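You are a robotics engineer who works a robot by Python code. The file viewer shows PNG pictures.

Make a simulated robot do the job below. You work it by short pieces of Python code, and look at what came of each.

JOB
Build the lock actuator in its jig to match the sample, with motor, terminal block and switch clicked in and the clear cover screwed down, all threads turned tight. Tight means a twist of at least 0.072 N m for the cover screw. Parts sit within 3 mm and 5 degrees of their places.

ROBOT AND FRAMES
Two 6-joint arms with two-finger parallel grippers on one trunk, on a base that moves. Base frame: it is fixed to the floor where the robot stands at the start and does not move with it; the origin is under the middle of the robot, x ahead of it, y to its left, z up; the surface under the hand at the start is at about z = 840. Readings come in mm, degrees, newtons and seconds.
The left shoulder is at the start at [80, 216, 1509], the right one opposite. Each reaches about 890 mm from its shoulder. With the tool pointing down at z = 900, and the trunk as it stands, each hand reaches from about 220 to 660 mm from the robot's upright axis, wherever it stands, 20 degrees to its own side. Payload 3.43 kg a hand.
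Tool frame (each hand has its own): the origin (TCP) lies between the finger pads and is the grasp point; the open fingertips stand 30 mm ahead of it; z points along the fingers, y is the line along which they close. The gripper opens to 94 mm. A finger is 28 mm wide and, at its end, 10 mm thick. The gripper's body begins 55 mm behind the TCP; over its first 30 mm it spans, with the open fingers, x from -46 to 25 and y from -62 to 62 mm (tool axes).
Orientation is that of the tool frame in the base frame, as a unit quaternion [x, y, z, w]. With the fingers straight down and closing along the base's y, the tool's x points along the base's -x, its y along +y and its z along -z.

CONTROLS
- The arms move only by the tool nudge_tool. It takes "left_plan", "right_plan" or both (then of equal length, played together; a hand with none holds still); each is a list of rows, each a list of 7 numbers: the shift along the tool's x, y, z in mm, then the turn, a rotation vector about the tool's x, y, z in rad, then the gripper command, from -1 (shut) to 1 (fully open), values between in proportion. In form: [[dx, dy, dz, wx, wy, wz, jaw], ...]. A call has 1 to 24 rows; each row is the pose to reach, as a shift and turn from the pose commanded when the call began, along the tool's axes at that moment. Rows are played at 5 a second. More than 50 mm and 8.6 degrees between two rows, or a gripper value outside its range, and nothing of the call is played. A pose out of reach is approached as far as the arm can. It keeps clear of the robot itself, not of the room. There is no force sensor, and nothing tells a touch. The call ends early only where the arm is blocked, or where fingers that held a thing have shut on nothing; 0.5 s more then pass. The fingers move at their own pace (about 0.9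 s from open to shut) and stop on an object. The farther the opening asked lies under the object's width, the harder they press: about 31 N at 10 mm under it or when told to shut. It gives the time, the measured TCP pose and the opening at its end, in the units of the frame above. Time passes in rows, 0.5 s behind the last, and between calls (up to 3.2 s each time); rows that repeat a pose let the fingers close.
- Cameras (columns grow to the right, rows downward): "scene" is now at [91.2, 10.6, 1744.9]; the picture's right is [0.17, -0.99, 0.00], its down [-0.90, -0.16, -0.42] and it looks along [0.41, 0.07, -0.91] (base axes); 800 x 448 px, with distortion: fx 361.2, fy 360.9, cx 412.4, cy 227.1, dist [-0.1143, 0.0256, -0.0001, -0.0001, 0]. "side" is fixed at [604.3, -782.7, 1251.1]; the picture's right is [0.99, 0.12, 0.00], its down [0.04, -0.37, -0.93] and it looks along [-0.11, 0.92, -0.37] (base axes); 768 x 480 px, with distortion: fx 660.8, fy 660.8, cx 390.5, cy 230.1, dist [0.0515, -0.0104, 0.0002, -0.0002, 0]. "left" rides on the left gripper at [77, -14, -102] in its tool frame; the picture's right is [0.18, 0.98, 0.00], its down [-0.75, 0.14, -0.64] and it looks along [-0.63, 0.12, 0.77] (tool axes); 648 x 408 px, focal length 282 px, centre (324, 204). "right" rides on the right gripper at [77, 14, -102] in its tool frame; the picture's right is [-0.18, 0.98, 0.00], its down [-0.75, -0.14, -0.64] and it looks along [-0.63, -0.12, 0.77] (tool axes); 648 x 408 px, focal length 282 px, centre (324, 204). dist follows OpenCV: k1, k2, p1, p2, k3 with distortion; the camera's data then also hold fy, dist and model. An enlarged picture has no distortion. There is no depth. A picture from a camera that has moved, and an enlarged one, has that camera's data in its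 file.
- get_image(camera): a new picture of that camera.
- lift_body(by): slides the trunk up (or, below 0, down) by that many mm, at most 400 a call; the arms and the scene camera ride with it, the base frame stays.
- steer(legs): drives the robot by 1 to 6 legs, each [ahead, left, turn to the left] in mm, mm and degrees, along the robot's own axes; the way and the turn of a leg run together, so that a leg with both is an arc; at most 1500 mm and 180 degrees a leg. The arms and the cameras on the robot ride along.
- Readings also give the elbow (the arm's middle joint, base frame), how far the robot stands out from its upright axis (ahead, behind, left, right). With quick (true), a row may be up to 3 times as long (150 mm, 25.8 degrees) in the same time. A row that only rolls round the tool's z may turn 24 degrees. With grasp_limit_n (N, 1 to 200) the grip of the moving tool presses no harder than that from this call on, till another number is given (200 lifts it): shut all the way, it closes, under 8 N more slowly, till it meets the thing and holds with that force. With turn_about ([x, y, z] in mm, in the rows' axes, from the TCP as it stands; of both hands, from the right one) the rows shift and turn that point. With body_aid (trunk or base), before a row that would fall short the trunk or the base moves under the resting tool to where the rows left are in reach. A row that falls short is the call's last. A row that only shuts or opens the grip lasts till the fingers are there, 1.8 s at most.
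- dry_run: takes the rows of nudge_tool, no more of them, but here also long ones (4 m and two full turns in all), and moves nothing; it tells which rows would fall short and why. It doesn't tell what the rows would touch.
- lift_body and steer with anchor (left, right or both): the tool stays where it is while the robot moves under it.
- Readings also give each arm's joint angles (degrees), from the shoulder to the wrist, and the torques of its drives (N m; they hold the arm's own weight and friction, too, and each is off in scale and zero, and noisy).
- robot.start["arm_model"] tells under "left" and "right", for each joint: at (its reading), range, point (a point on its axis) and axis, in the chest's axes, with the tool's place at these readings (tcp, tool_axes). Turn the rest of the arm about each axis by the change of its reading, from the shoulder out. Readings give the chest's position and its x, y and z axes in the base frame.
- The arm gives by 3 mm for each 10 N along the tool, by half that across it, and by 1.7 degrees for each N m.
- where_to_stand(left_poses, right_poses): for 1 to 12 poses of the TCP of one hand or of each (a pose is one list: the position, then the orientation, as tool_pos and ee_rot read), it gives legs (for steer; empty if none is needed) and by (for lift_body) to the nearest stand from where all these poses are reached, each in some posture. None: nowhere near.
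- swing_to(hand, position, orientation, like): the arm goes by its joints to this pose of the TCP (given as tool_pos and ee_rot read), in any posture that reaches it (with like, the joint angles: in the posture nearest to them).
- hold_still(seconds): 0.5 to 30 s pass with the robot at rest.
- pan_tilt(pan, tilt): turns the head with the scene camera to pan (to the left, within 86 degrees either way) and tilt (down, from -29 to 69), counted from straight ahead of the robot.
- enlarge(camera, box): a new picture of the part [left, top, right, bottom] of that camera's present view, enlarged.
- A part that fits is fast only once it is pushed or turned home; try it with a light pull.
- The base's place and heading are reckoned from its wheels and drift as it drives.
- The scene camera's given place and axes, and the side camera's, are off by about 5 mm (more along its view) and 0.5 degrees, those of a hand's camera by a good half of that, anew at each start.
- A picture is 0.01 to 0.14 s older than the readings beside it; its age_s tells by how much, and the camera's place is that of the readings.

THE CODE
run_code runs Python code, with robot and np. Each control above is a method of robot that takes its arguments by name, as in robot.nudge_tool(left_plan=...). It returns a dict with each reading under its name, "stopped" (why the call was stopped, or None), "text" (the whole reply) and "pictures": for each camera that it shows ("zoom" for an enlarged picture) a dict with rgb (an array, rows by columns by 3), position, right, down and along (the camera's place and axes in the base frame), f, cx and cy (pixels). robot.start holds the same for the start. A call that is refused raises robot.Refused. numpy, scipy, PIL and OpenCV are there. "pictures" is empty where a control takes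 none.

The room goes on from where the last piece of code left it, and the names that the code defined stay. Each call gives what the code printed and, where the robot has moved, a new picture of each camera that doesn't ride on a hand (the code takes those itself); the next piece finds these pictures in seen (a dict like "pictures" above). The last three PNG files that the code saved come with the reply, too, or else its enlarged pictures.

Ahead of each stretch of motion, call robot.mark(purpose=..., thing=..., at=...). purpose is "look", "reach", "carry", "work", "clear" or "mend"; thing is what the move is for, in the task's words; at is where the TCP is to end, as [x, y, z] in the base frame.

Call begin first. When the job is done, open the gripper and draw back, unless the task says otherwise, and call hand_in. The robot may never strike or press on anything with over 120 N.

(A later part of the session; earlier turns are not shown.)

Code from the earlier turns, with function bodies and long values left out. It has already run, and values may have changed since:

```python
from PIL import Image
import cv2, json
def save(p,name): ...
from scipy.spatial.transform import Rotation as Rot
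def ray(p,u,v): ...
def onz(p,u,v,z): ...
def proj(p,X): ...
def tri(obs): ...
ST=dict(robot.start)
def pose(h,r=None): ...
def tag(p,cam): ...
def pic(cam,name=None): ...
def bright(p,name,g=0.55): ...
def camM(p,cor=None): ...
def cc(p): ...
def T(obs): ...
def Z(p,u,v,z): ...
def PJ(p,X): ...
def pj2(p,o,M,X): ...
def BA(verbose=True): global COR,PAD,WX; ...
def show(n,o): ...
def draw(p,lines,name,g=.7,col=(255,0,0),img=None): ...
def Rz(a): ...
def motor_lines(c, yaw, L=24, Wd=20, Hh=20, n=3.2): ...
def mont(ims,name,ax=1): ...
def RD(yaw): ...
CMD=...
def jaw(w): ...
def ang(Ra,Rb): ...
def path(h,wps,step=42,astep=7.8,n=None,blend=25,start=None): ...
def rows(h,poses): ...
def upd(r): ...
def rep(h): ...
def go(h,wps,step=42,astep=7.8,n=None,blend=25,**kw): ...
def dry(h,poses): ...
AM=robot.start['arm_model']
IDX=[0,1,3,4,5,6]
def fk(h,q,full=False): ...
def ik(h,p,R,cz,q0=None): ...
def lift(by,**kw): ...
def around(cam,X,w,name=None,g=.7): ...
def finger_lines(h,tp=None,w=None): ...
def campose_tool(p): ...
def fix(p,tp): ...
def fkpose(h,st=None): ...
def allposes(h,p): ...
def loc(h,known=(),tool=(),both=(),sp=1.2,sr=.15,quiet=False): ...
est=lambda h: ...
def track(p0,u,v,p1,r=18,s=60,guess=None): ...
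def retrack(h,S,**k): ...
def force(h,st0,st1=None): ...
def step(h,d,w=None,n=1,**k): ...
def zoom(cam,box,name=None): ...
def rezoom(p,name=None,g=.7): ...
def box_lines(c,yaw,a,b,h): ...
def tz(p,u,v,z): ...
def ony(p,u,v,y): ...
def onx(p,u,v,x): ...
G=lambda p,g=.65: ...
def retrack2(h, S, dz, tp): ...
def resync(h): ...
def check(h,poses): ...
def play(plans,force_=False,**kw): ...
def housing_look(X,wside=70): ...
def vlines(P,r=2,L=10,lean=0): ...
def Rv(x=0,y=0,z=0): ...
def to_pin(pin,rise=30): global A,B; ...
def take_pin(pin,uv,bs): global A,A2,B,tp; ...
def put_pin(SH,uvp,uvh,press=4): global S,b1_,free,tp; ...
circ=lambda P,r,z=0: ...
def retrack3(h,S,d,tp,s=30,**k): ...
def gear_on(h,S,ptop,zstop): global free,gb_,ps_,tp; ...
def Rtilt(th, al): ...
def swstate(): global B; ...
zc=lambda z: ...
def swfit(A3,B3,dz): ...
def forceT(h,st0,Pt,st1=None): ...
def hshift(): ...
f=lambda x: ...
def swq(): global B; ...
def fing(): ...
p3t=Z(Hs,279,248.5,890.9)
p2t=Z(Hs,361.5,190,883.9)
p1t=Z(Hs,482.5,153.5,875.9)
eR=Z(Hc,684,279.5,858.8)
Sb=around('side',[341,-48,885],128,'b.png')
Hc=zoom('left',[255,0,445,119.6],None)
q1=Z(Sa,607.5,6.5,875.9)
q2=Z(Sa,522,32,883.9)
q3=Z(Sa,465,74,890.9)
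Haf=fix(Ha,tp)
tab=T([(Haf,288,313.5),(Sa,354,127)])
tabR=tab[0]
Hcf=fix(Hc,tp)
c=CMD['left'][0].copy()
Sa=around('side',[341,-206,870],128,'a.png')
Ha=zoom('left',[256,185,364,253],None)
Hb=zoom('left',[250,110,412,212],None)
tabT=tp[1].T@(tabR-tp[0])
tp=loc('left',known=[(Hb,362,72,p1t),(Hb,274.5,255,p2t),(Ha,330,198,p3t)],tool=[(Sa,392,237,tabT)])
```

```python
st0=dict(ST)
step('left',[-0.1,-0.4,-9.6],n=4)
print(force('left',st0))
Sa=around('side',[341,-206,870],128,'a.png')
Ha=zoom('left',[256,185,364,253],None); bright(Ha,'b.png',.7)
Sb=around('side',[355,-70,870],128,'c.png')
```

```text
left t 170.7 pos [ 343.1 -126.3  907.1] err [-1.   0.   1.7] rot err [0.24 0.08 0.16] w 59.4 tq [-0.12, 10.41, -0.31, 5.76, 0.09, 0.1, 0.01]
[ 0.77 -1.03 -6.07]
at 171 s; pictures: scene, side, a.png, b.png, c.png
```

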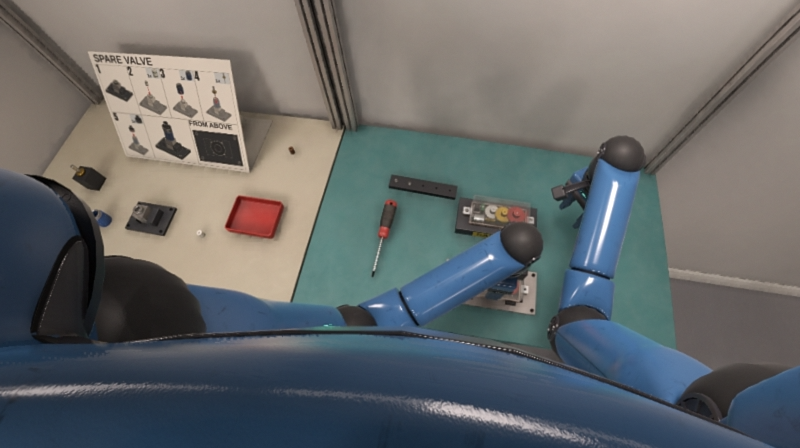

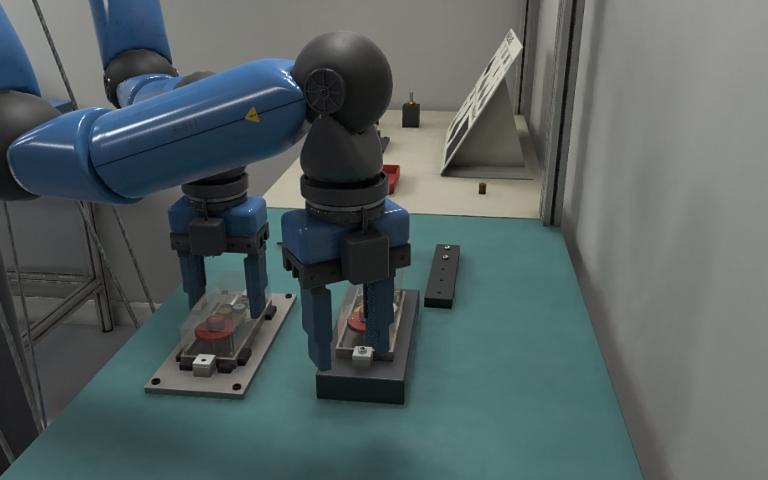

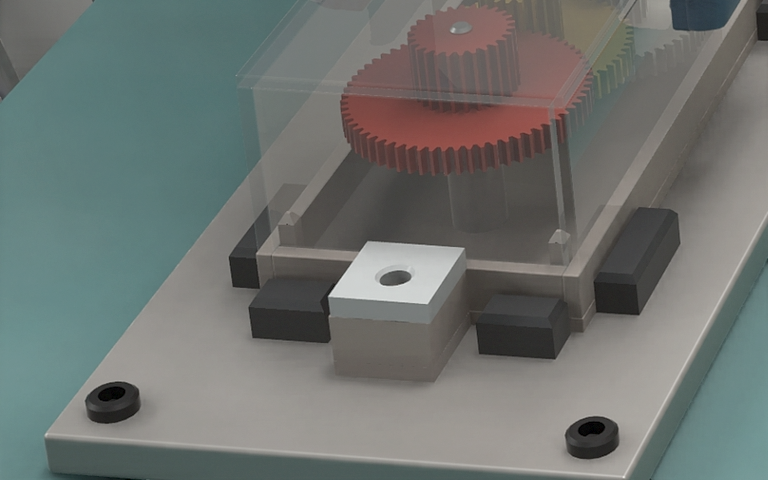

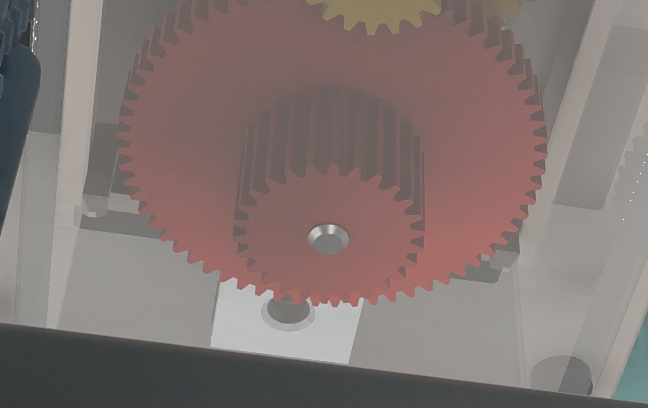

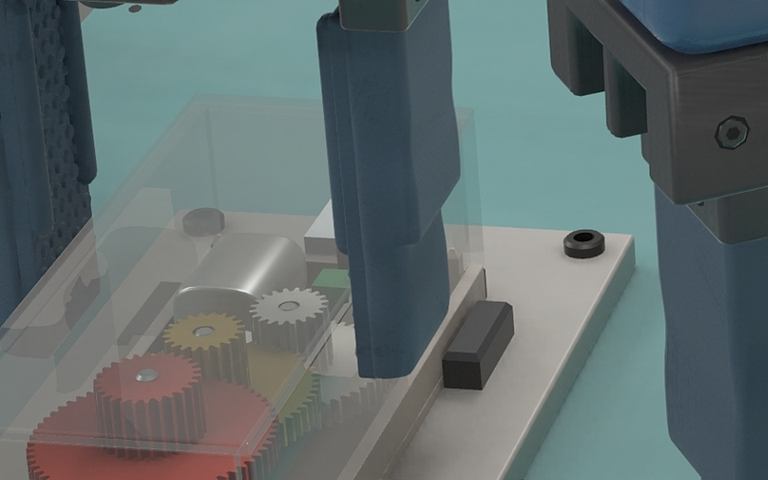

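```python
print(Z(Sa,395,275.5,862.8), Z(Sb,305,236,862.8))
S1=around('side',[585,125,858],64,'a.png')
C1=around('scene',[585,125,858],67,'b.png')
print(PJ(S1,np.array([WX['scr1'],WX['scr2']])), PJ(C1,np.array([WX['scr1'],WX['scr2']])))
S2=around('side',WX['sscrR'],48,'c.png')
```

```text
[ 342.51 -205.85  862.8 ] [333.46 -57.   862.8 ]
[[398.33 183.78]
 [375.6  299.17]] [[320.41 209.99]
 [478.56 237.87]]
at 171 s; pictures: a.png, b.png, c.png
```

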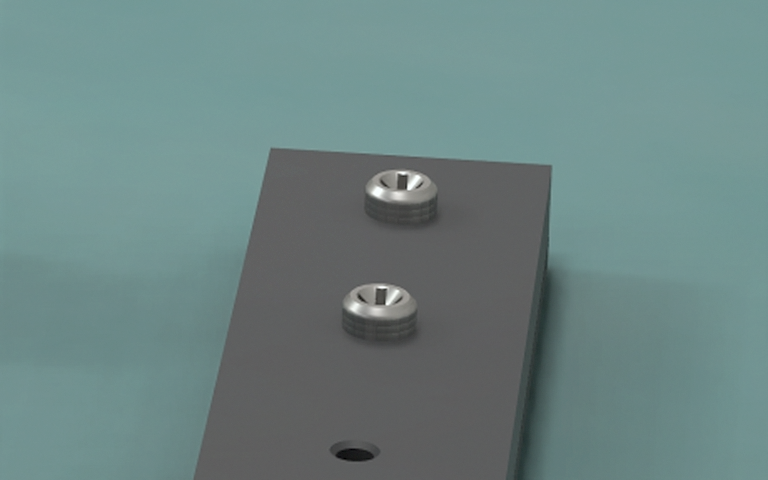

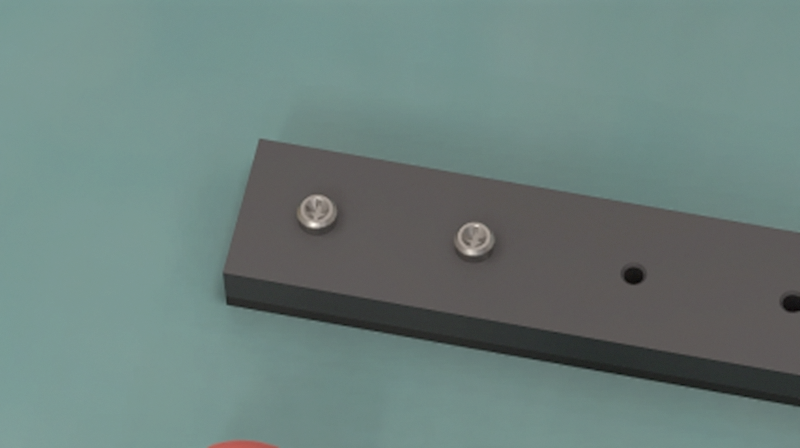

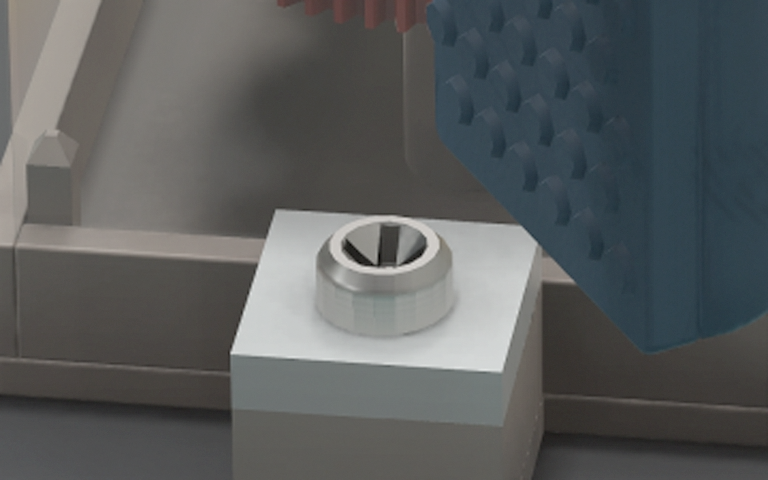

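```python
s1=T([(S1,402,180),(C1,317,209)]); s2=T([(S1,380,294.5),(C1,475,236)]); print(s1,s2)
print(Z(S1,402,180,858),Z(S1,380,294.5,858),Z(C1,317,209,858),Z(C1,475,236,858))
s1=Z(S1,402,180,858); s2=Z(S1,380,294.5,858)
c=CMD['left'][0].copy()
robot.mark(purpose='clear',thing='clear cover',at=list(c+[0,0,45]))
CMD['left'][2]=59.4
play({'left':[[c+[0,0,1.0],RD(-90),76]]+[[c+[0,0,1.5],RD(-90),76]]})
print(ST['left_opening'] if 'left_opening' in ST else [k for k in ST])
```

```text
(array([586.36, 144.21, 857.97]), [0.17, 0.17]) (array([585.1 , 108.07, 858.05]), [0.13, 0.13])
[586.49 144.39 858.  ] [585.19 108.36 858.  ] [586.14 144.15 858.  ] [584.98 108.04 858.  ]
left t 171.5 pos [ 345.6 -127.4  907.6] err [ 1.5 -1.1  0.7] rot err [0.32 0.   0.16] w 75.6 tq [0.04, 11.06, -0.15, 7.87, 0.14, -0.11, -0.02]
['stopped', 'text', 't', 'left_tool_pos', 'left_ee_rot', 'left_width', 'left_joint angles', 'left_joint torques', 'left_elbow', 'right_tool_pos', 'right_ee_rot', 'right_width', 'right_joint angles', 'right_joint torques', 'right_elbow', 'trunk travel left (down, up)', 'robot x, y, heading', 'stands out', 'chest position', 'chest axes', 'head pan, tilt', 'pictures', 'arm_model', "right joints allow a turn about the tool's z of", 'left hand out of reach, approached as far as the arm can', 'right hand out of reach, approached as far as the arm can', "left joints allow a turn about the tool's z of"]
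at 172 s; pictures: scene, side
```

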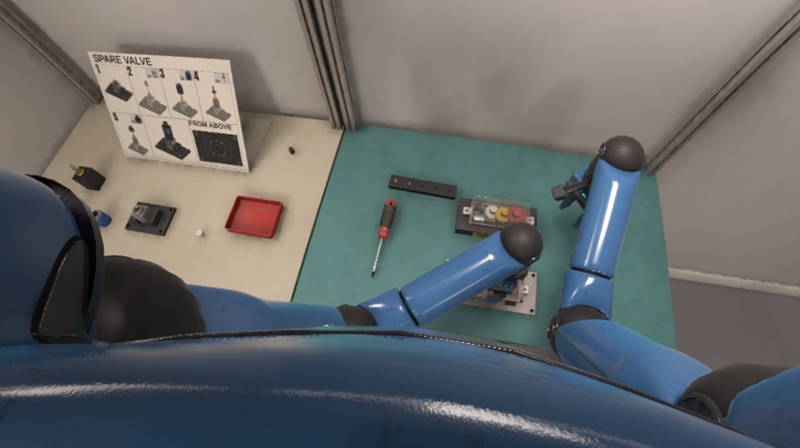

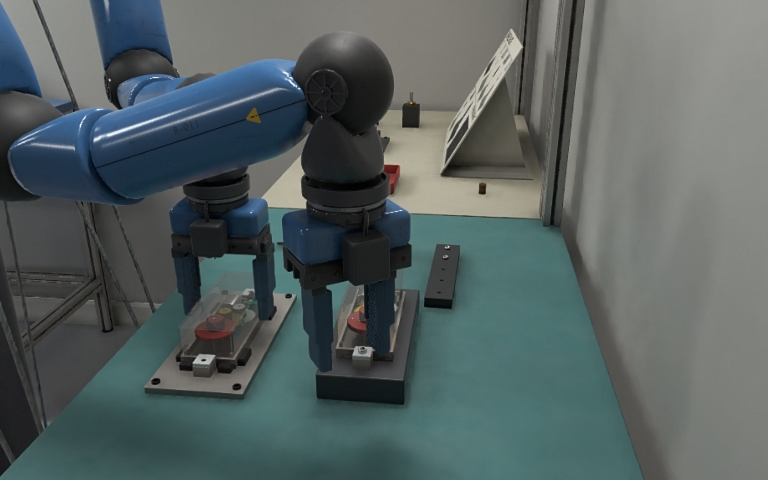

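```python
WX['scr1']=np.array([586.35,144.25,858.0]); WX['scr2']=np.array([585.1,108.15,858.0])
g2=WX['scr2']+[0,-8.5,0]
robot.mark(purpose='reach',thing='cover screw',at=[g2[0],g2[1],885])
c=CMD['left'][0].copy()
go('left',[(c+[0,0,52],None,76),((450,10,958),None,40),((g2[0],g2[1],935),None,20),((g2[0],g2[1],895),None,20)],step=40,blend=22)
S1=around('side',[585,110,865],64,'a.png')
H1=pic('left','b.png')
Ha=around('left',WX['scr2'],108,'c.png')
```

```text
left t 174.4 pos [584.2 101.3 897.6] err [-0.9   1.65  2.6 ] rot err [ 0.08 -0.24 -0.08] w 20.3 tq [-0.07, 16.21, -0.1, 7.46, 0.18, -0.16, -0.02]
at 174 s; pictures: scene, side, a.png, b.png, c.png
```

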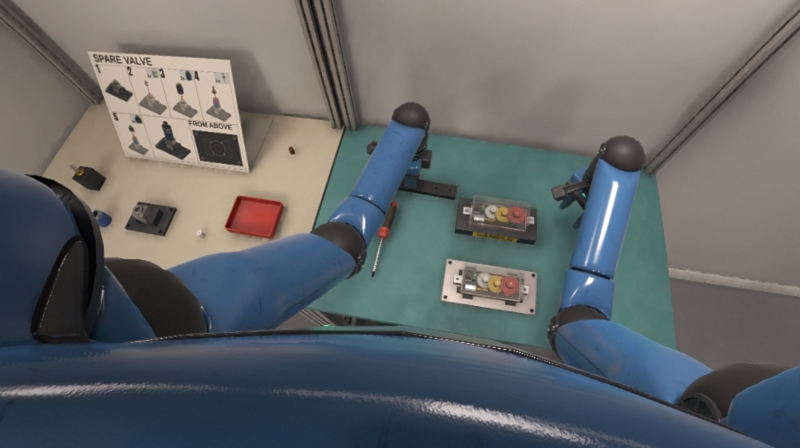

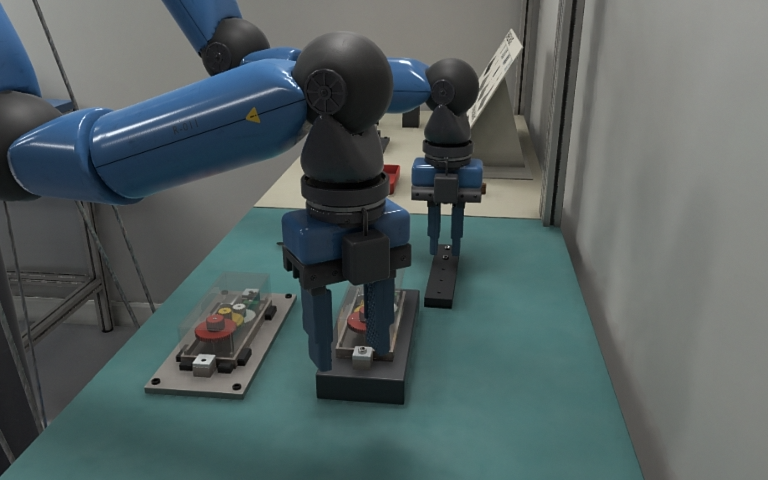

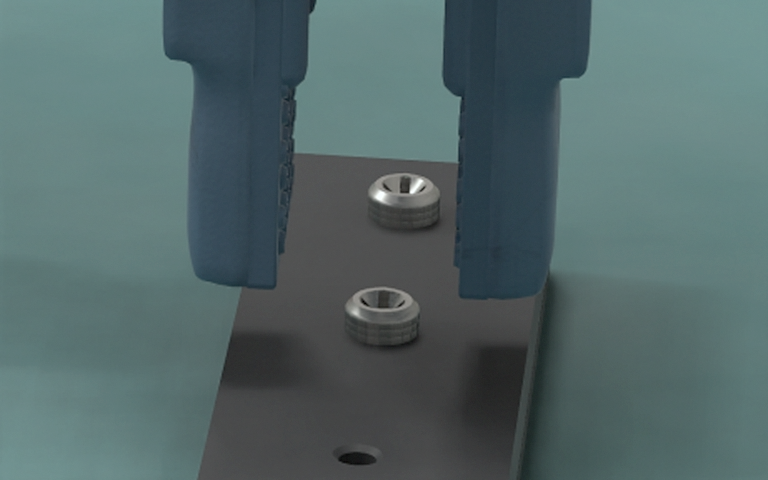

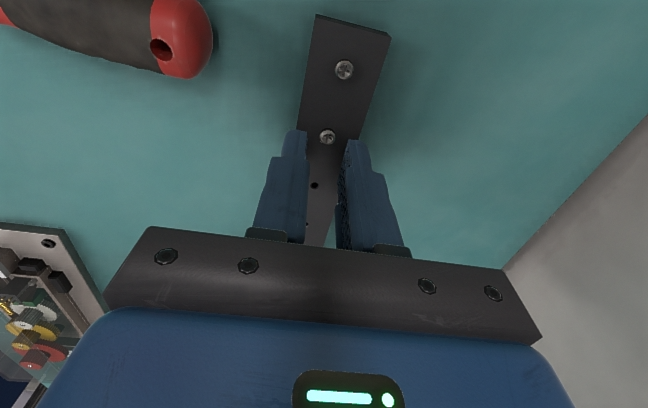

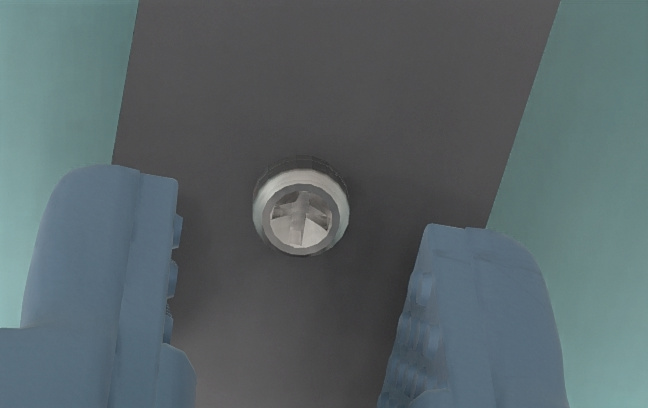

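```python
w=ST['left_width']; hw=w/2+.93
Hb=around('left',WX['scr1'],108,'a.png')
tp=loc('left',known=[(Ha,301.5,216,WX['scr2'])],tool=[(S1,276,288,(-13.84,-hw,30)),(S1,459,298,(-13.84,hw,30))])
print(PJ(fix(Hb,tp),WX['scr1']), Z(S1,382,298.5,858))
```

```text
loc [583.8  100.59 898.08] vs cmd [-1.3   0.94  3.08] vs read [-0.4  -0.71  0.48] rot [ 0.08 -0.23 -0.1 ] res mm [ 0.04  0.03 -0.15  0.05  0.25 -0.04] []
[297.96 219.26] [585.07 108.16 858.  ]
at 174 s; pictures: a.png
```

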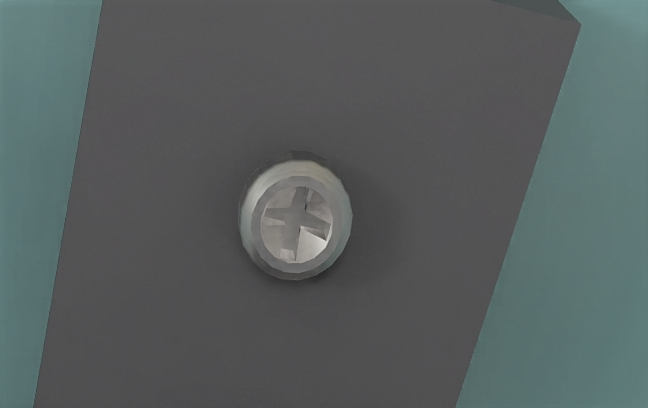

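```python
st0=dict(ST)
step('left',[1.3,-0.95,-13.1],n=3)
print(force('left',st0))
S1=around('side',[585,110,865],64,'a.png')
Ha=around('left',WX['scr2'],108,'b.png')
```

```text
left t 175.2 pos [584.4  98.2 884.5] err [-2.  -0.5  2.6] rot err [ 0.    0.   -0.16] w 20.2 tq [-0.67, 15.56, 0.05, 7.0, 0.26, 0.33, 0.01]
[ 2.18 -1.13 -3.57]
at 175 s; pictures: scene, side, a.png, b.png
```

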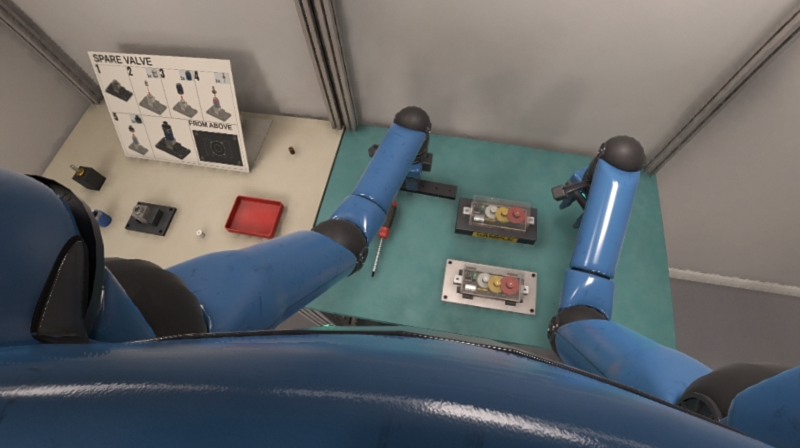

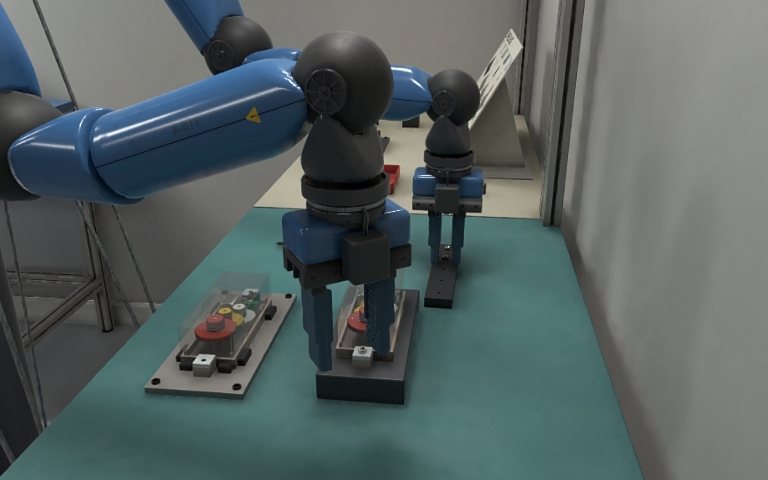

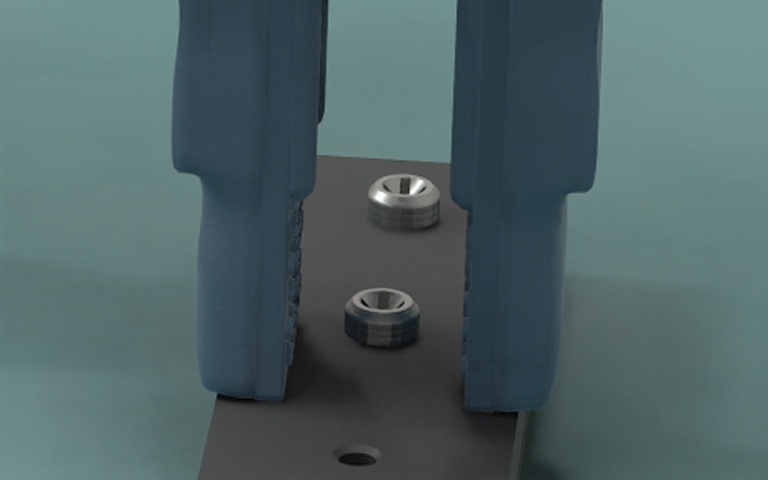

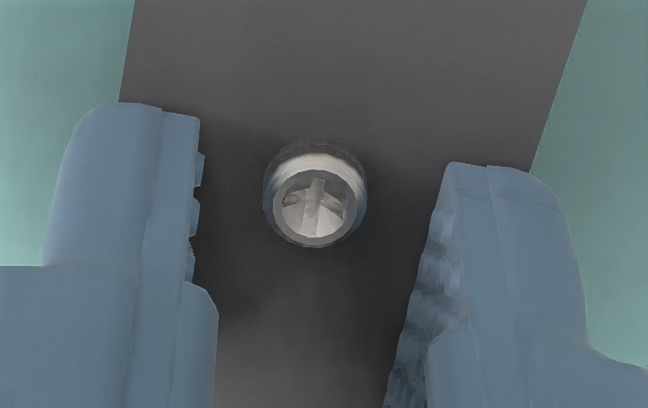

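```python
w=ST['left_width']; hw=w/2+.93
tp=loc('left',known=[(Ha,315,208,WX['scr2'])],tool=[(S1,284,402,(-13.84,-hw,30)),(S1,466,411,(-13.84,hw,30))])
print(tp[1].T@(WX['scr2']-tp[0]))
```

```text
loc [585.29  98.79 884.12] vs cmd [-1.11  0.09  2.22] vs read [ 0.89  0.59 -0.38] rot [ 0.   -0.02 -0.14] res mm [-0.04 -0.02 -0.22 -0.07  0.12  0.07] []
[ 9.36 -0.22 26.12]
at 175 s; pictures: none, as the robot has not moved
```

```python
c=CMD['left'][0].copy()
play({'left':[[c+[0,0,0.6],RD(-90),0]]*3},grasp_limit_n=22)
S1=around('side',[585,110,865],64,'a.png')
Ha=around('left',WX['scr2'],108,'b.png')
```

```text
left t 176.8 pos [586.   98.9 885.2] err [-0.4  0.2  2.7] rot err [ 0.    0.   -0.16] w 8.0 tq [-0.03, 14.91, 0.04, 7.32, 0.14, -0.13, -0.06]
at 177 s; pictures: scene, side, a.png, b.png
```

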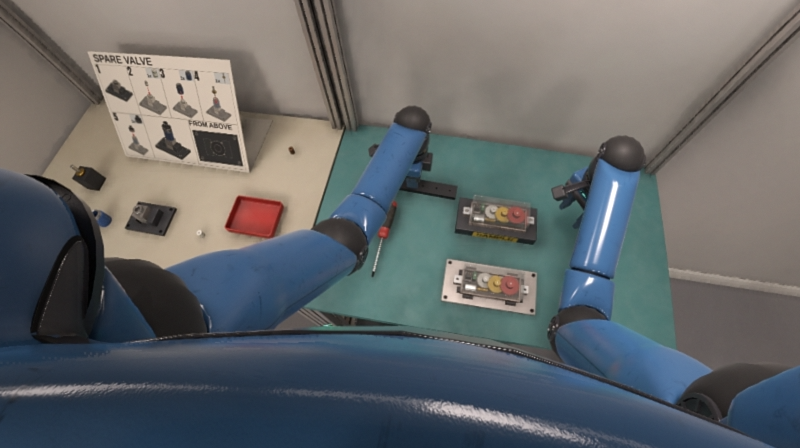

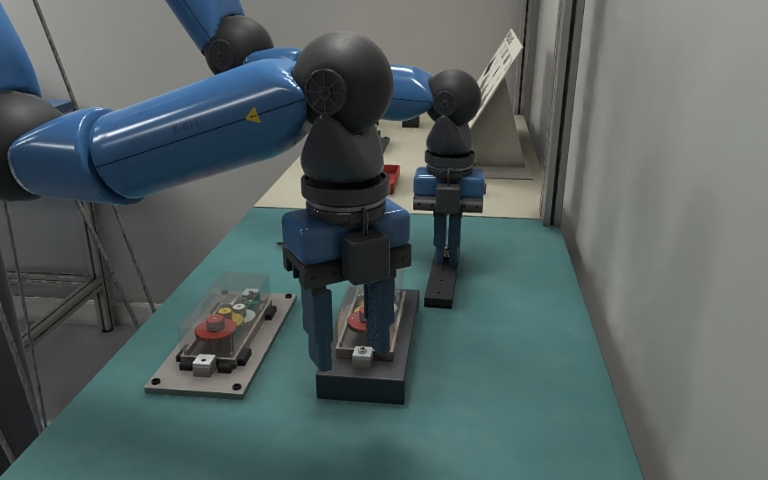

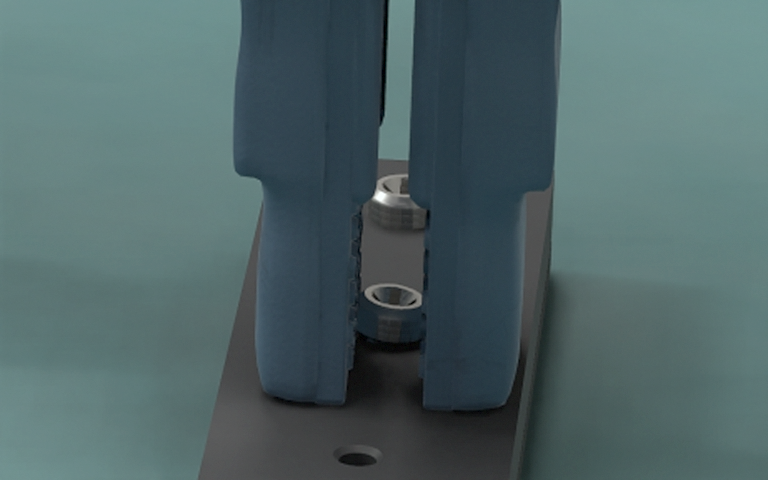

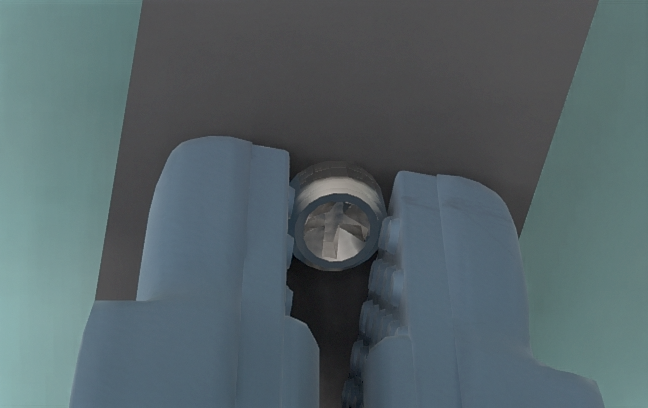

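```python
robot.mark(purpose='carry',thing='cover screw',at=[342.4,-215,900])
c=CMD['left'][0].copy()
go('left',[(c+[-0.8,0,4],None,None),(c+[-0.8,0,26],None,None)],n=4)
S1=around('side',[585,108,875],64,'a.png')
Ha=zoom('left',Ha['box']); bright(Ha,'b.png',.7)
```

```text
left t 177.9 pos [585.7  98.3 909. ] err [ 0.1 -0.4  0.5] rot err [ 0.    0.   -0.16] w 7.9 tq [-0.21, 16.08, 0.21, 7.64, 0.08, -0.17, -0.04]
at 178 s; pictures: scene, side, a.png, b.png
```

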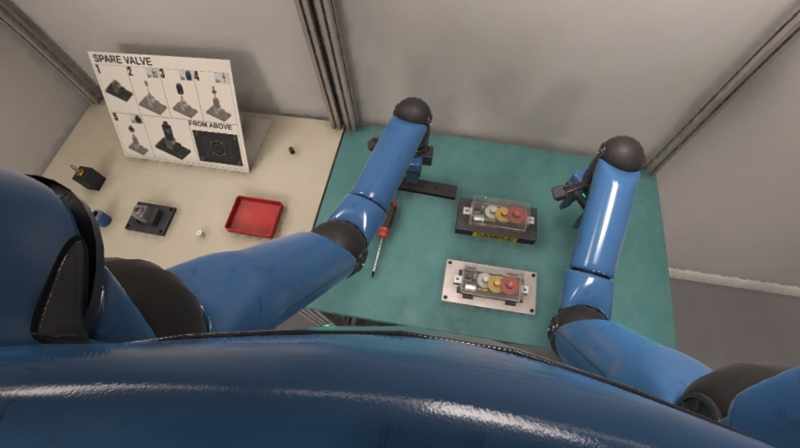

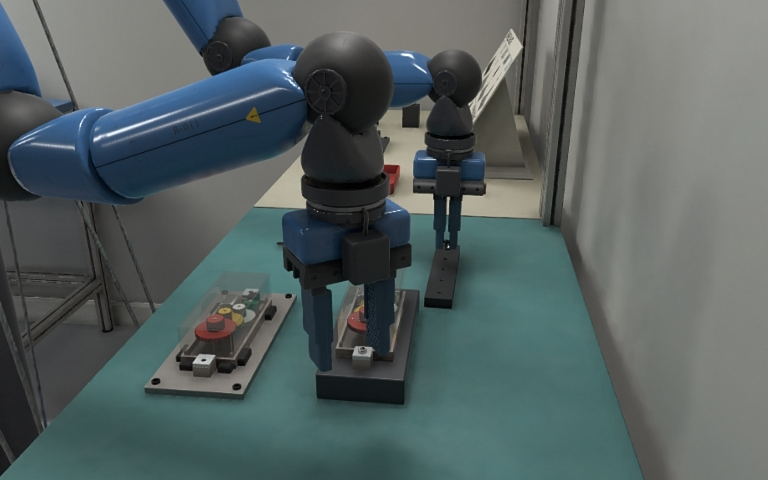

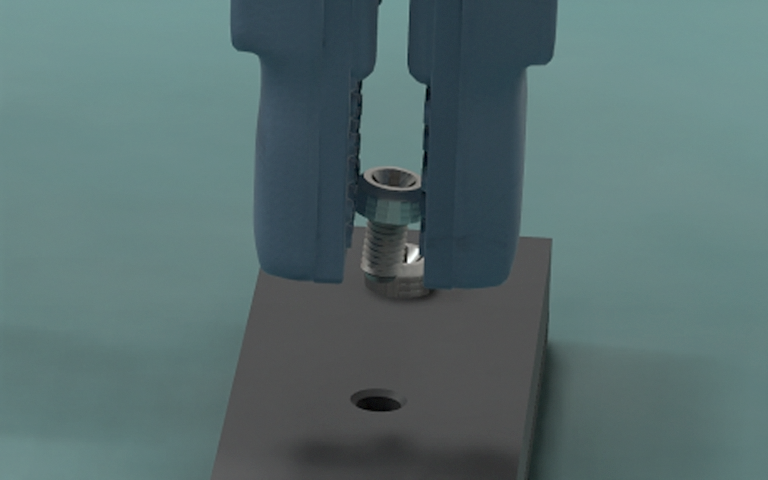

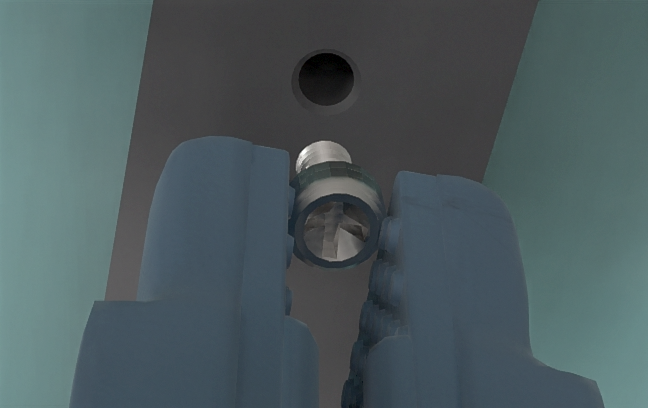

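```python
w=ST['left_width']; hw=w/2+.93
tp=loc('left',known=[(Ha,326,82,WX['scr2']-[0,0,4])],tool=[(S1,343,283,(-13.84,-hw,30)),(S1,424,287,(-13.84,hw,30))])
Haf=fix(Ha,tp)
top=T([(Haf,336,231),(S1,393,178)]); tip=T([(Haf,324,165),(S1,381.5,272)]); print(top,tip)
top=top[0]; tip=tip[0]; ax=(top-tip); L=np.linalg.norm(ax); ax/=L; print(L,ax,np.degrees(np.arccos(ax[2])))
def circ3(P,a,r):
    u=np.cross(a,[0.1,1,0.03]); u/=np.linalg.norm(u); v=np.cross(a,u)
    return [P+r*(np.cos(t)*u+np.sin(t)*v) for t in np.linspace(0,2*np.pi,37)]
def screw_lines(top,a,L=12): return [circ3(top,a,3.6),circ3(top-4*a,a,4.5),circ3(top-(L-.7)*a,a,2.5),circ3(top-L*a,a,1.9)]
_=draw(S1,screw_lines(top,ax),'a.png'); _=draw(Haf,screw_lines(top,ax),'b.png')
```

```text
loc [585.83  98.46 909.14] vs cmd [ 0.23 -0.24  0.64] vs read [0.13 0.16 0.14] rot [ 0.    0.   -0.16] res mm [-0.02 -0.   -0.12 -0.02  0.09  0.02] []
(array([585.87, 107.8 , 883.29]), [0.01, 0.01]) (array([584.93, 107.64, 870.96]), [0.0, 0.0])
12.363073985027832 [0.08 0.01 1.  ] 4.429174247881473
at 178 s; pictures: a.png, b.png
```

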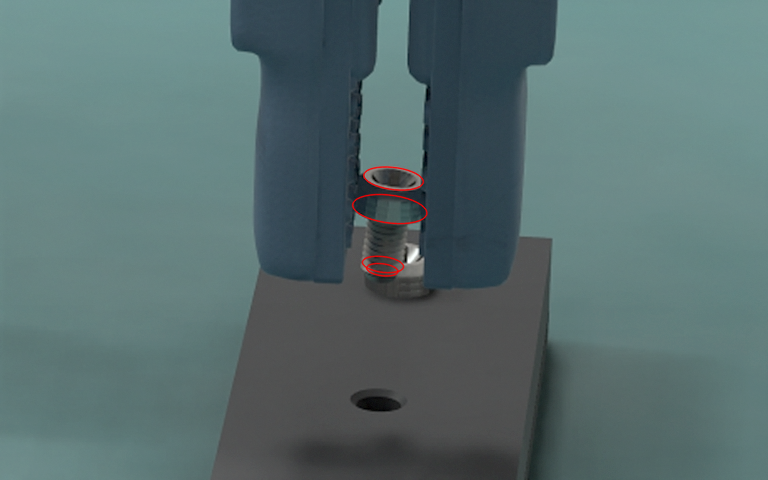

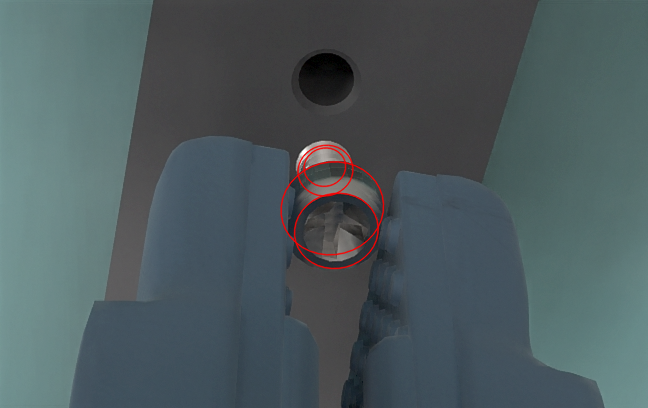

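```python
topT=tp[1].T@(top-tp[0]); axT=tp[1].T@ax; LS=12.8; tipT=topT-LS*axT; print(topT,tipT,axT)
def align(R,aT):
    a=R@aT; v=np.cross(a,[0,0,1.]); s=np.linalg.norm(v)
    return Rot.from_rotvec(v/s*np.arctan2(s,a[2])).as_matrix()@R
Rs=align(RD(-90),axT)
hR=np.array([342.4,-205.95,862.8])
tgt=hR+[0,0,4]-Rs@tipT; print(tgt)
print(ST['right_elbow'],ST['left_elbow'],ST['right_joint angles'],ST['left_joint angles'])
c=CMD['left'][0].copy()
pl_=path('left',[(c+[0,0,30],None,None),((430,-20,962),None,None),((tgt[0],tgt[1]-5,955),Rs,None),(tgt+[0,-2,0],None,None)])
dry('left',pl_)
```

```text
[ 9.34  0.02 25.85] [ 9.17 -0.95 38.61] [ 0.01  0.08 -1.  ]
[ 340.42 -215.63  905.25]
[207.3, -236.0, 1097.1] [273.8, 167.0, 1133.9] [9.3, 14.8, 0.0, 94.9, -0.1, -109.6, 45.8] [-13.1, 27.4, 0.0, 65.9, 0.0, -93.3, -77.0]
left hand would fall short: row 11, 12, 13 (row 11: the arm would meet the other arm; short by 33.0 mm and 1.0 degrees; no clear posture reaches the last pose from here; it does with the base -71.0 mm ahead and -71.0 to the left; it does with the tool turned by [-30.0, 0.0, -2.0] degrees about the base axes; with body_aid the robot looks for a place from which the rows are in reach)
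at 178 s; pictures: scene, side
```

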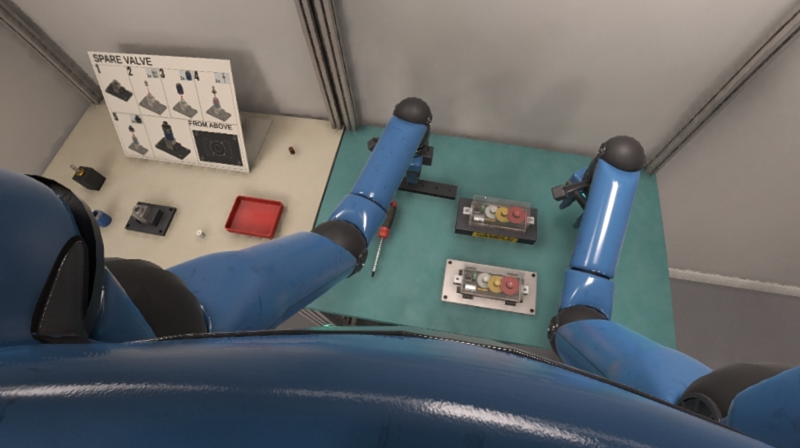

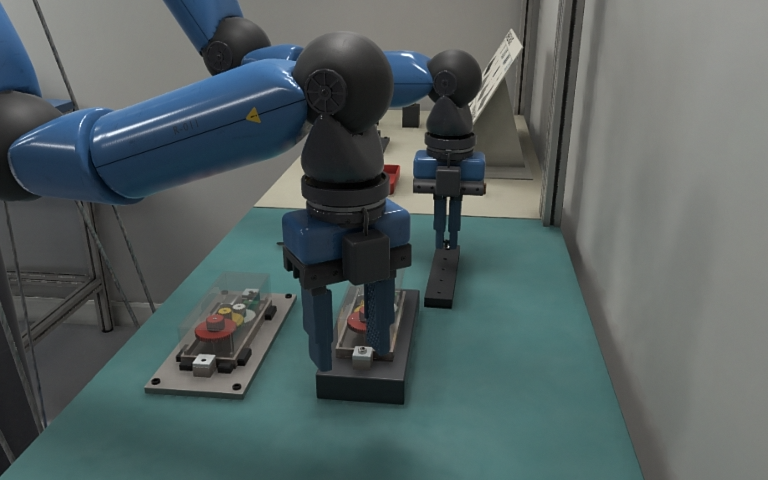

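```python
c=CMD['left'][0].copy()
pl_=path('left',[(c+[-10,-8,32],None,None),((430,-20,962),None,None),((tgt[0]+2,tgt[1]-6,955),Rs,None),(tgt+[1.5,-1.5,0],None,None)],step=38)
pr_=path('right',[((462,-436,962),None,None),((381,-538,962),None,None)],n=9)
pr_=pr_+[pr_[-1]]*(len(pl_)-len(pr_))
print(len(pl_)); print(robot.dry_run(left_plan=rows('left',pl_),right_plan=rows('right',pr_))['text'])
for p in pl_: print(p[0])
```

```text
14
left hand would fall short: row 12, 13, 14 (row 12: the arm would meet the robot's body; short by 28.0 mm and 1.0 degrees; no clear posture reaches the last pose from here; it does with the base -71.0 mm ahead and -71.0 to the left; it does with the tool turned by [-30.0, 0.0, -2.0] degrees about the base axes; with body_aid the robot looks for a place from which the rows are in reach)
[579.52  93.84 927.55]
[556.8   76.41 943.28]
[527.09  53.82 947.66]
[497.38  31.23 952.05]
[467.67   8.64 956.44]
[438.83 -14.65 960.49]
[419.04 -45.22 961.12]
[404.08 -79.67 959.93]
[ 389.12 -114.12  958.73]
[ 374.15 -148.57  957.54]
[ 359.19 -183.02  956.34]
[ 345.85 -213.26  951.11]
[ 342.09 -218.65  922.09]
[ 341.92 -217.13  905.25]
at 178 s; pictures: scene, side
```

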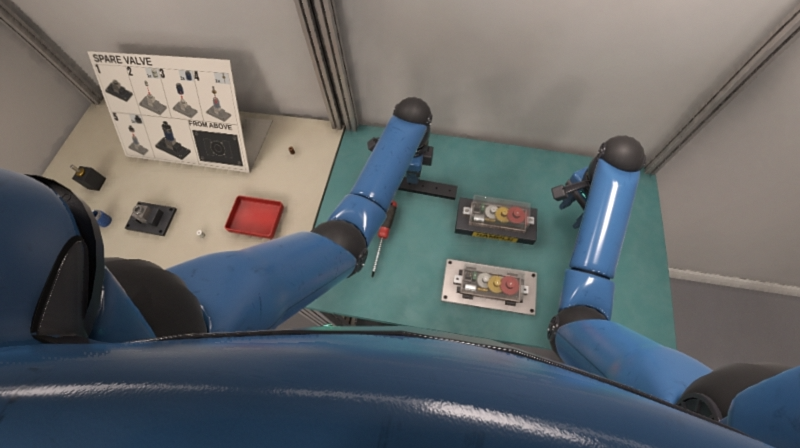

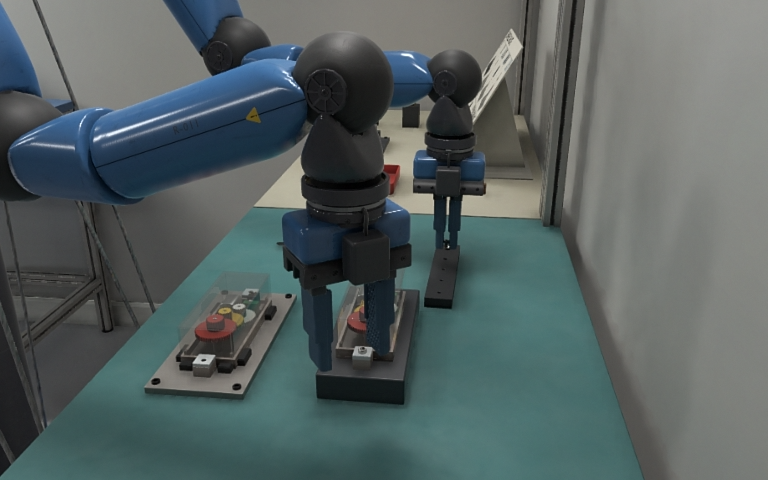

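```python
print(ST['robot x, y, heading'],ST['chest position'],ST['chest axes'],ST['stands out'])
rg=np.array(AM['left']['range']); print(rg)
def maxz(h,xy,b,cz,yaw=-90):
    zs=[]
    for z in range(870,1100,3):
        q,e=ik(h,np.array([xy[0]-b[0],xy[1]-b[1],z]),RD(yaw),cz)
        if e<.3 and (q[IDX]>rg[IDX,0]+.5).all() and (q[IDX]<rg[IDX,1]-.5).all(): zs.append(z)
    return (zs[0],zs[-1],round(q[0])) if zs else None
for b in [(0,0),(-50,0),(-60,0),(-50,-30),(-40,-40)]:
    print(b,'earL',maxz('left',(342,-48),b,1508),'earR',maxz('left',(342,-206),b,1508),'rack',maxz('left',(586,153),b,1438),'rack top',maxz('left',(586,153),b,1508),'place',maxz('left',(320,-221),b,1438))
q=lambda R: list(Rot.from_matrix(R).as_quat())
print(robot.where_to_stand(left_poses=[list(tgt)+q(Rs),[342,-206,1045]+q(RD(-90)),[342,-48,1045]+q(RD(-90)),[342,-206,1025]+q(RD(90))])['text'])
```

```text
[1.5, 3.5, -0.1] [0.3, 0.7, 1437.2] [[1.0, 0.0, -0.0003], [0.0, 1.0, 0.0001], [0.0003, -0.0001, 1.0]] [634.0, 332.0, 304.0, 335.0]
[[-107.  107.]
 [ -66.  124.]
 [   0.    0.]
 [   2.  147.]
 [-164.  164.]
 [-115.  115.]
 [-172.  172.]]
(0, 0) earL (870, 1041, -45) earR (870, 1089, -58) rack (870, 1029, -7) rack top (870, 1098, -7) place (870, 1020, -61)
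(-50, 0) earL (870, 1050, -40) earR (870, 1098, -54) rack (870, 1071, -6) rack top (909, 1098, -6) place (870, 1038, -56)
(-60, 0) earL (870, 1053, -39) earR (873, 1098, -53) rack (870, 1080, -6) rack top (924, 1098, -6) place (870, 1044, -56)
(-50, -30) earL (870, 1047, -37) earR (870, 1092, -51) rack (870, 1068, -3) rack top (906, 1098, -3) place (870, 1023, -55)
(-40, -40) earL (870, 1041, -37) earR (870, 1083, -52) rack (870, 1056, -2) rack top (894, 1098, -2) place (870, 1014, -55)
legs: None
by: None
at 178 s; pictures: scene, side
```

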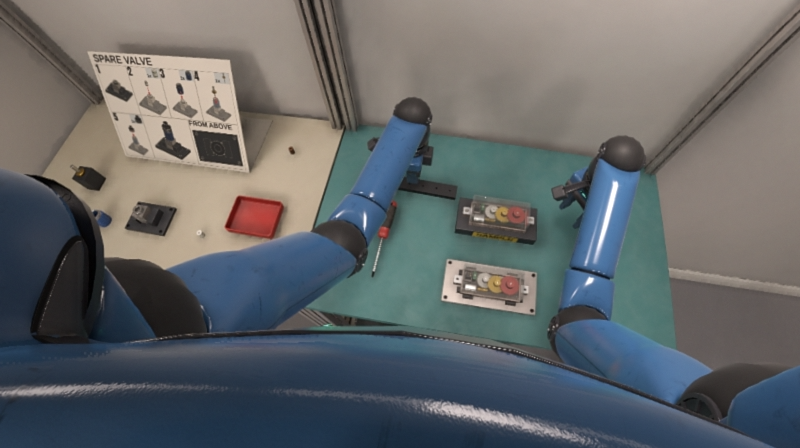

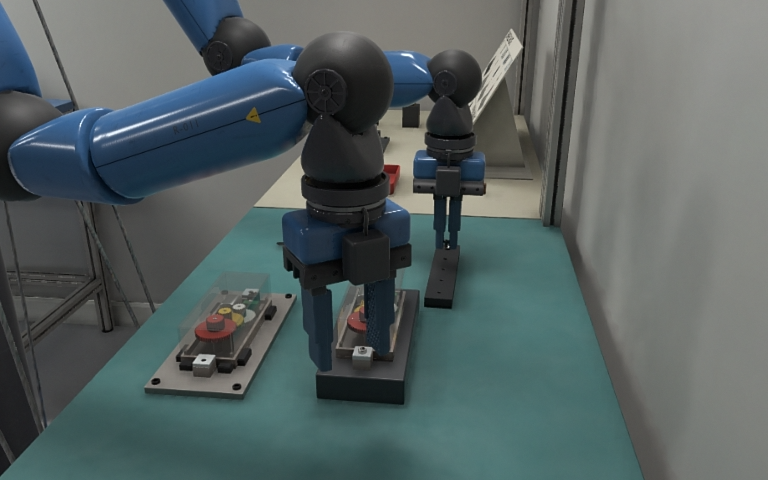

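```python
def tryp(p,R,rp=(381,-538,962)):
    pl=[[np.array([480,20,962.]),RD(-90),0],[np.array(p,float),R,0]]
    pr=[[np.array(rp,float),RD(-55),45]]*2
    return robot.dry_run(left_plan=rows('left',pl),right_plan=rows('right',pr))['text'][:140]
for b in [(0,0),(-40,0),(-60,0),(-50,-30),(-60,-30)]:
    b=np.array([b[0],b[1],0.])
    print(b)
    print('  place',tryp(tgt+[0,-4,-8]-b,Rs))
    print('  place hi',tryp(tgt+[0,-8,50]-b,Rs))
    print('  driveR',tryp(np.array([342,-210,1020-70])-b,RD(-90)))
    print('  driveR hi',tryp(np.array([342,-210,1060-70])-b,RD(-90)))
    print('  driveL hi',tryp(np.array([342,-48,1044-70])-b,RD(-90)))
```

```text
[0. 0. 0.]
  place left hand would fall short: row 2 (row 2: the arm would meet the robot's body; short by 38.0 mm and 1.0 degrees; no clear posture reaches th
  place hi left hand would fall short: row 2 (row 2: the arm would meet the robot's body; short by 39.0 mm and 1.0 degrees; no clear posture reaches th
  driveR left hand would fall short: row 2 (row 2: the arm would meet the robot's body; short by 14.0 mm and 0.0 degrees; no clear posture reaches th
  driveR hi left hand would fall short: row 2 (row 2: the arm would meet the robot's body; short by 14.0 mm and 0.0 degrees; no clear posture reaches th
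  driveL hi every row is in reach
[-40.   0.   0.]
  place every row is in reach
  place hi every row is in reach
  driveR every row is in reach
  driveR hi every row is in reach
  driveL hi every row is in reach
[-60.   0.   0.]
  place every row is in reach
  place hi every row is in reach
  driveR every row is in reach
  driveR hi every row is in reach
  driveL hi every row is in reach
[-50. -30.   0.]
  place every row is in reach
  place hi every row is in reach
  driveR every row is in reach
  driveR hi every row is in reach
  driveL hi every row is in reach
[-60. -30.   0.]
  place every row is in reach
  place hi every row is in reach
  driveR every row is in reach
  driveR hi every row is in reach
  driveL hi every row is in reach
at 178 s; pictures: scene, side
```

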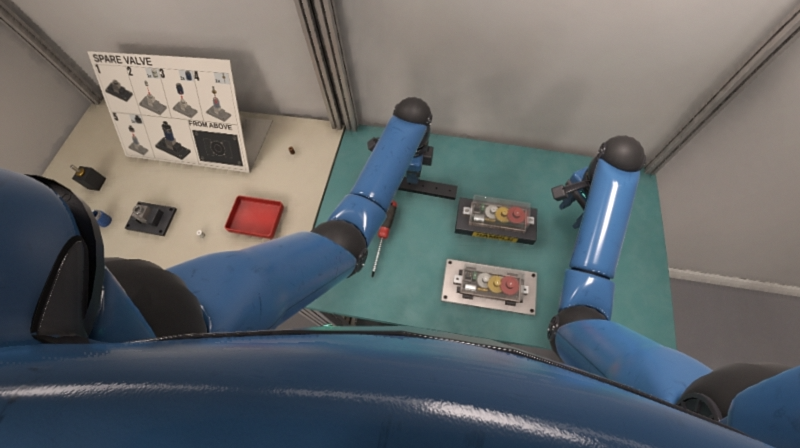

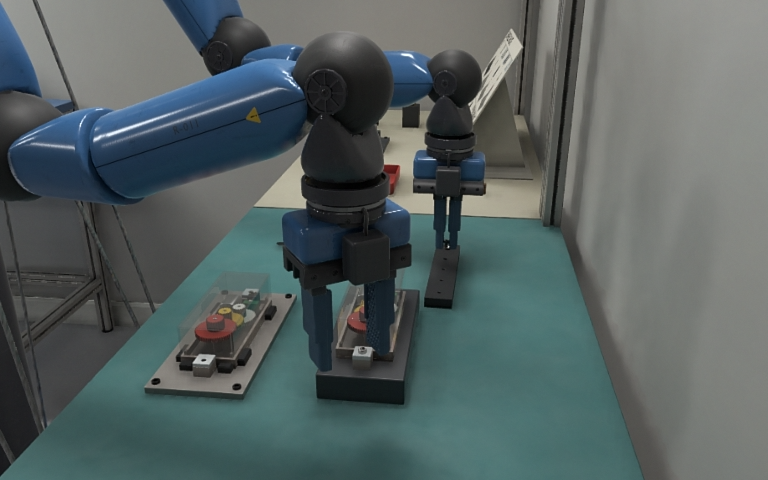

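```python
refs={'boltNL':WX['boltNL'],'boltFL':WX['boltFL'],'tabR':hR,'sscrL':WX['sscrL'],'sscrR':WX['sscrR']}
B0={k:around('scene',X,100) for k,X in refs.items()}
st_b0=dict(ST); tp_b0=tp
r=robot.steer(legs=[[-60,0,0]]); upd(r); print(r['text'])
B1={k:around('scene',X,100) for k,X in refs.items()}
ims=[]
for k,X in refs.items():
    for B in (B0,B1):
        u,v=PJ(B[k],X); im=draw(B[k],[[X]],None); u=int(u);v=int(v); ims.append(cv2.resize(im[v-60:v+60,u-60:u+60],None,fx=2,fy=2))
Image.fromarray(np.vstack([np.hstack(ims[0::2]),np.hstack(ims[1::2])])).save('a.png')
```

```text
t: 179.5
left_tool_pos: [521.9, 99.2, 910.4]
left_ee_rot: [0.708, 0.707, 0.002, 0.001]
left_width: 7.9
left_joint angles: [-13.1, 27.3, 0.0, 65.9, 0.0, -93.3, -77.0]
left_joint torques: [0.07, 15.53, -0.01, 8.03, 0.1, 0.03, -0.03]
left_elbow: [214.5, 171.6, 1135.1]
right_tool_pos: [451.1, -285.8, 965.4]
right_ee_rot: [0.463, 0.886, 0.0, 0.003]
right_width: 44.2
right_joint angles: [9.3, 14.7, 0.0, 94.9, -0.1, -109.6, 45.8]
right_joint torques: [1.18, 11.66, -0.89, 9.99, 0.22, 0.16, 0.14]
right_elbow: [145.6, -236.8, 1098.5]
trunk travel left (down, up): [-769.0, 71.0]
robot x, y, heading: [-62.4, -0.1, 0.1]
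stands out: [630.0, 373.0, 304.0, 335.0]
chest position: [-64.8, -0.7, 1436.4]
chest axes: [[1.0, 0.0016, 0.0038], [-0.0016, 1.0, -0.0001], [-0.0038, 0.0001, 1.0]]
head pan, tilt: [9.9, 65.3]
at 179 s; pictures: scene, side, a.png
```

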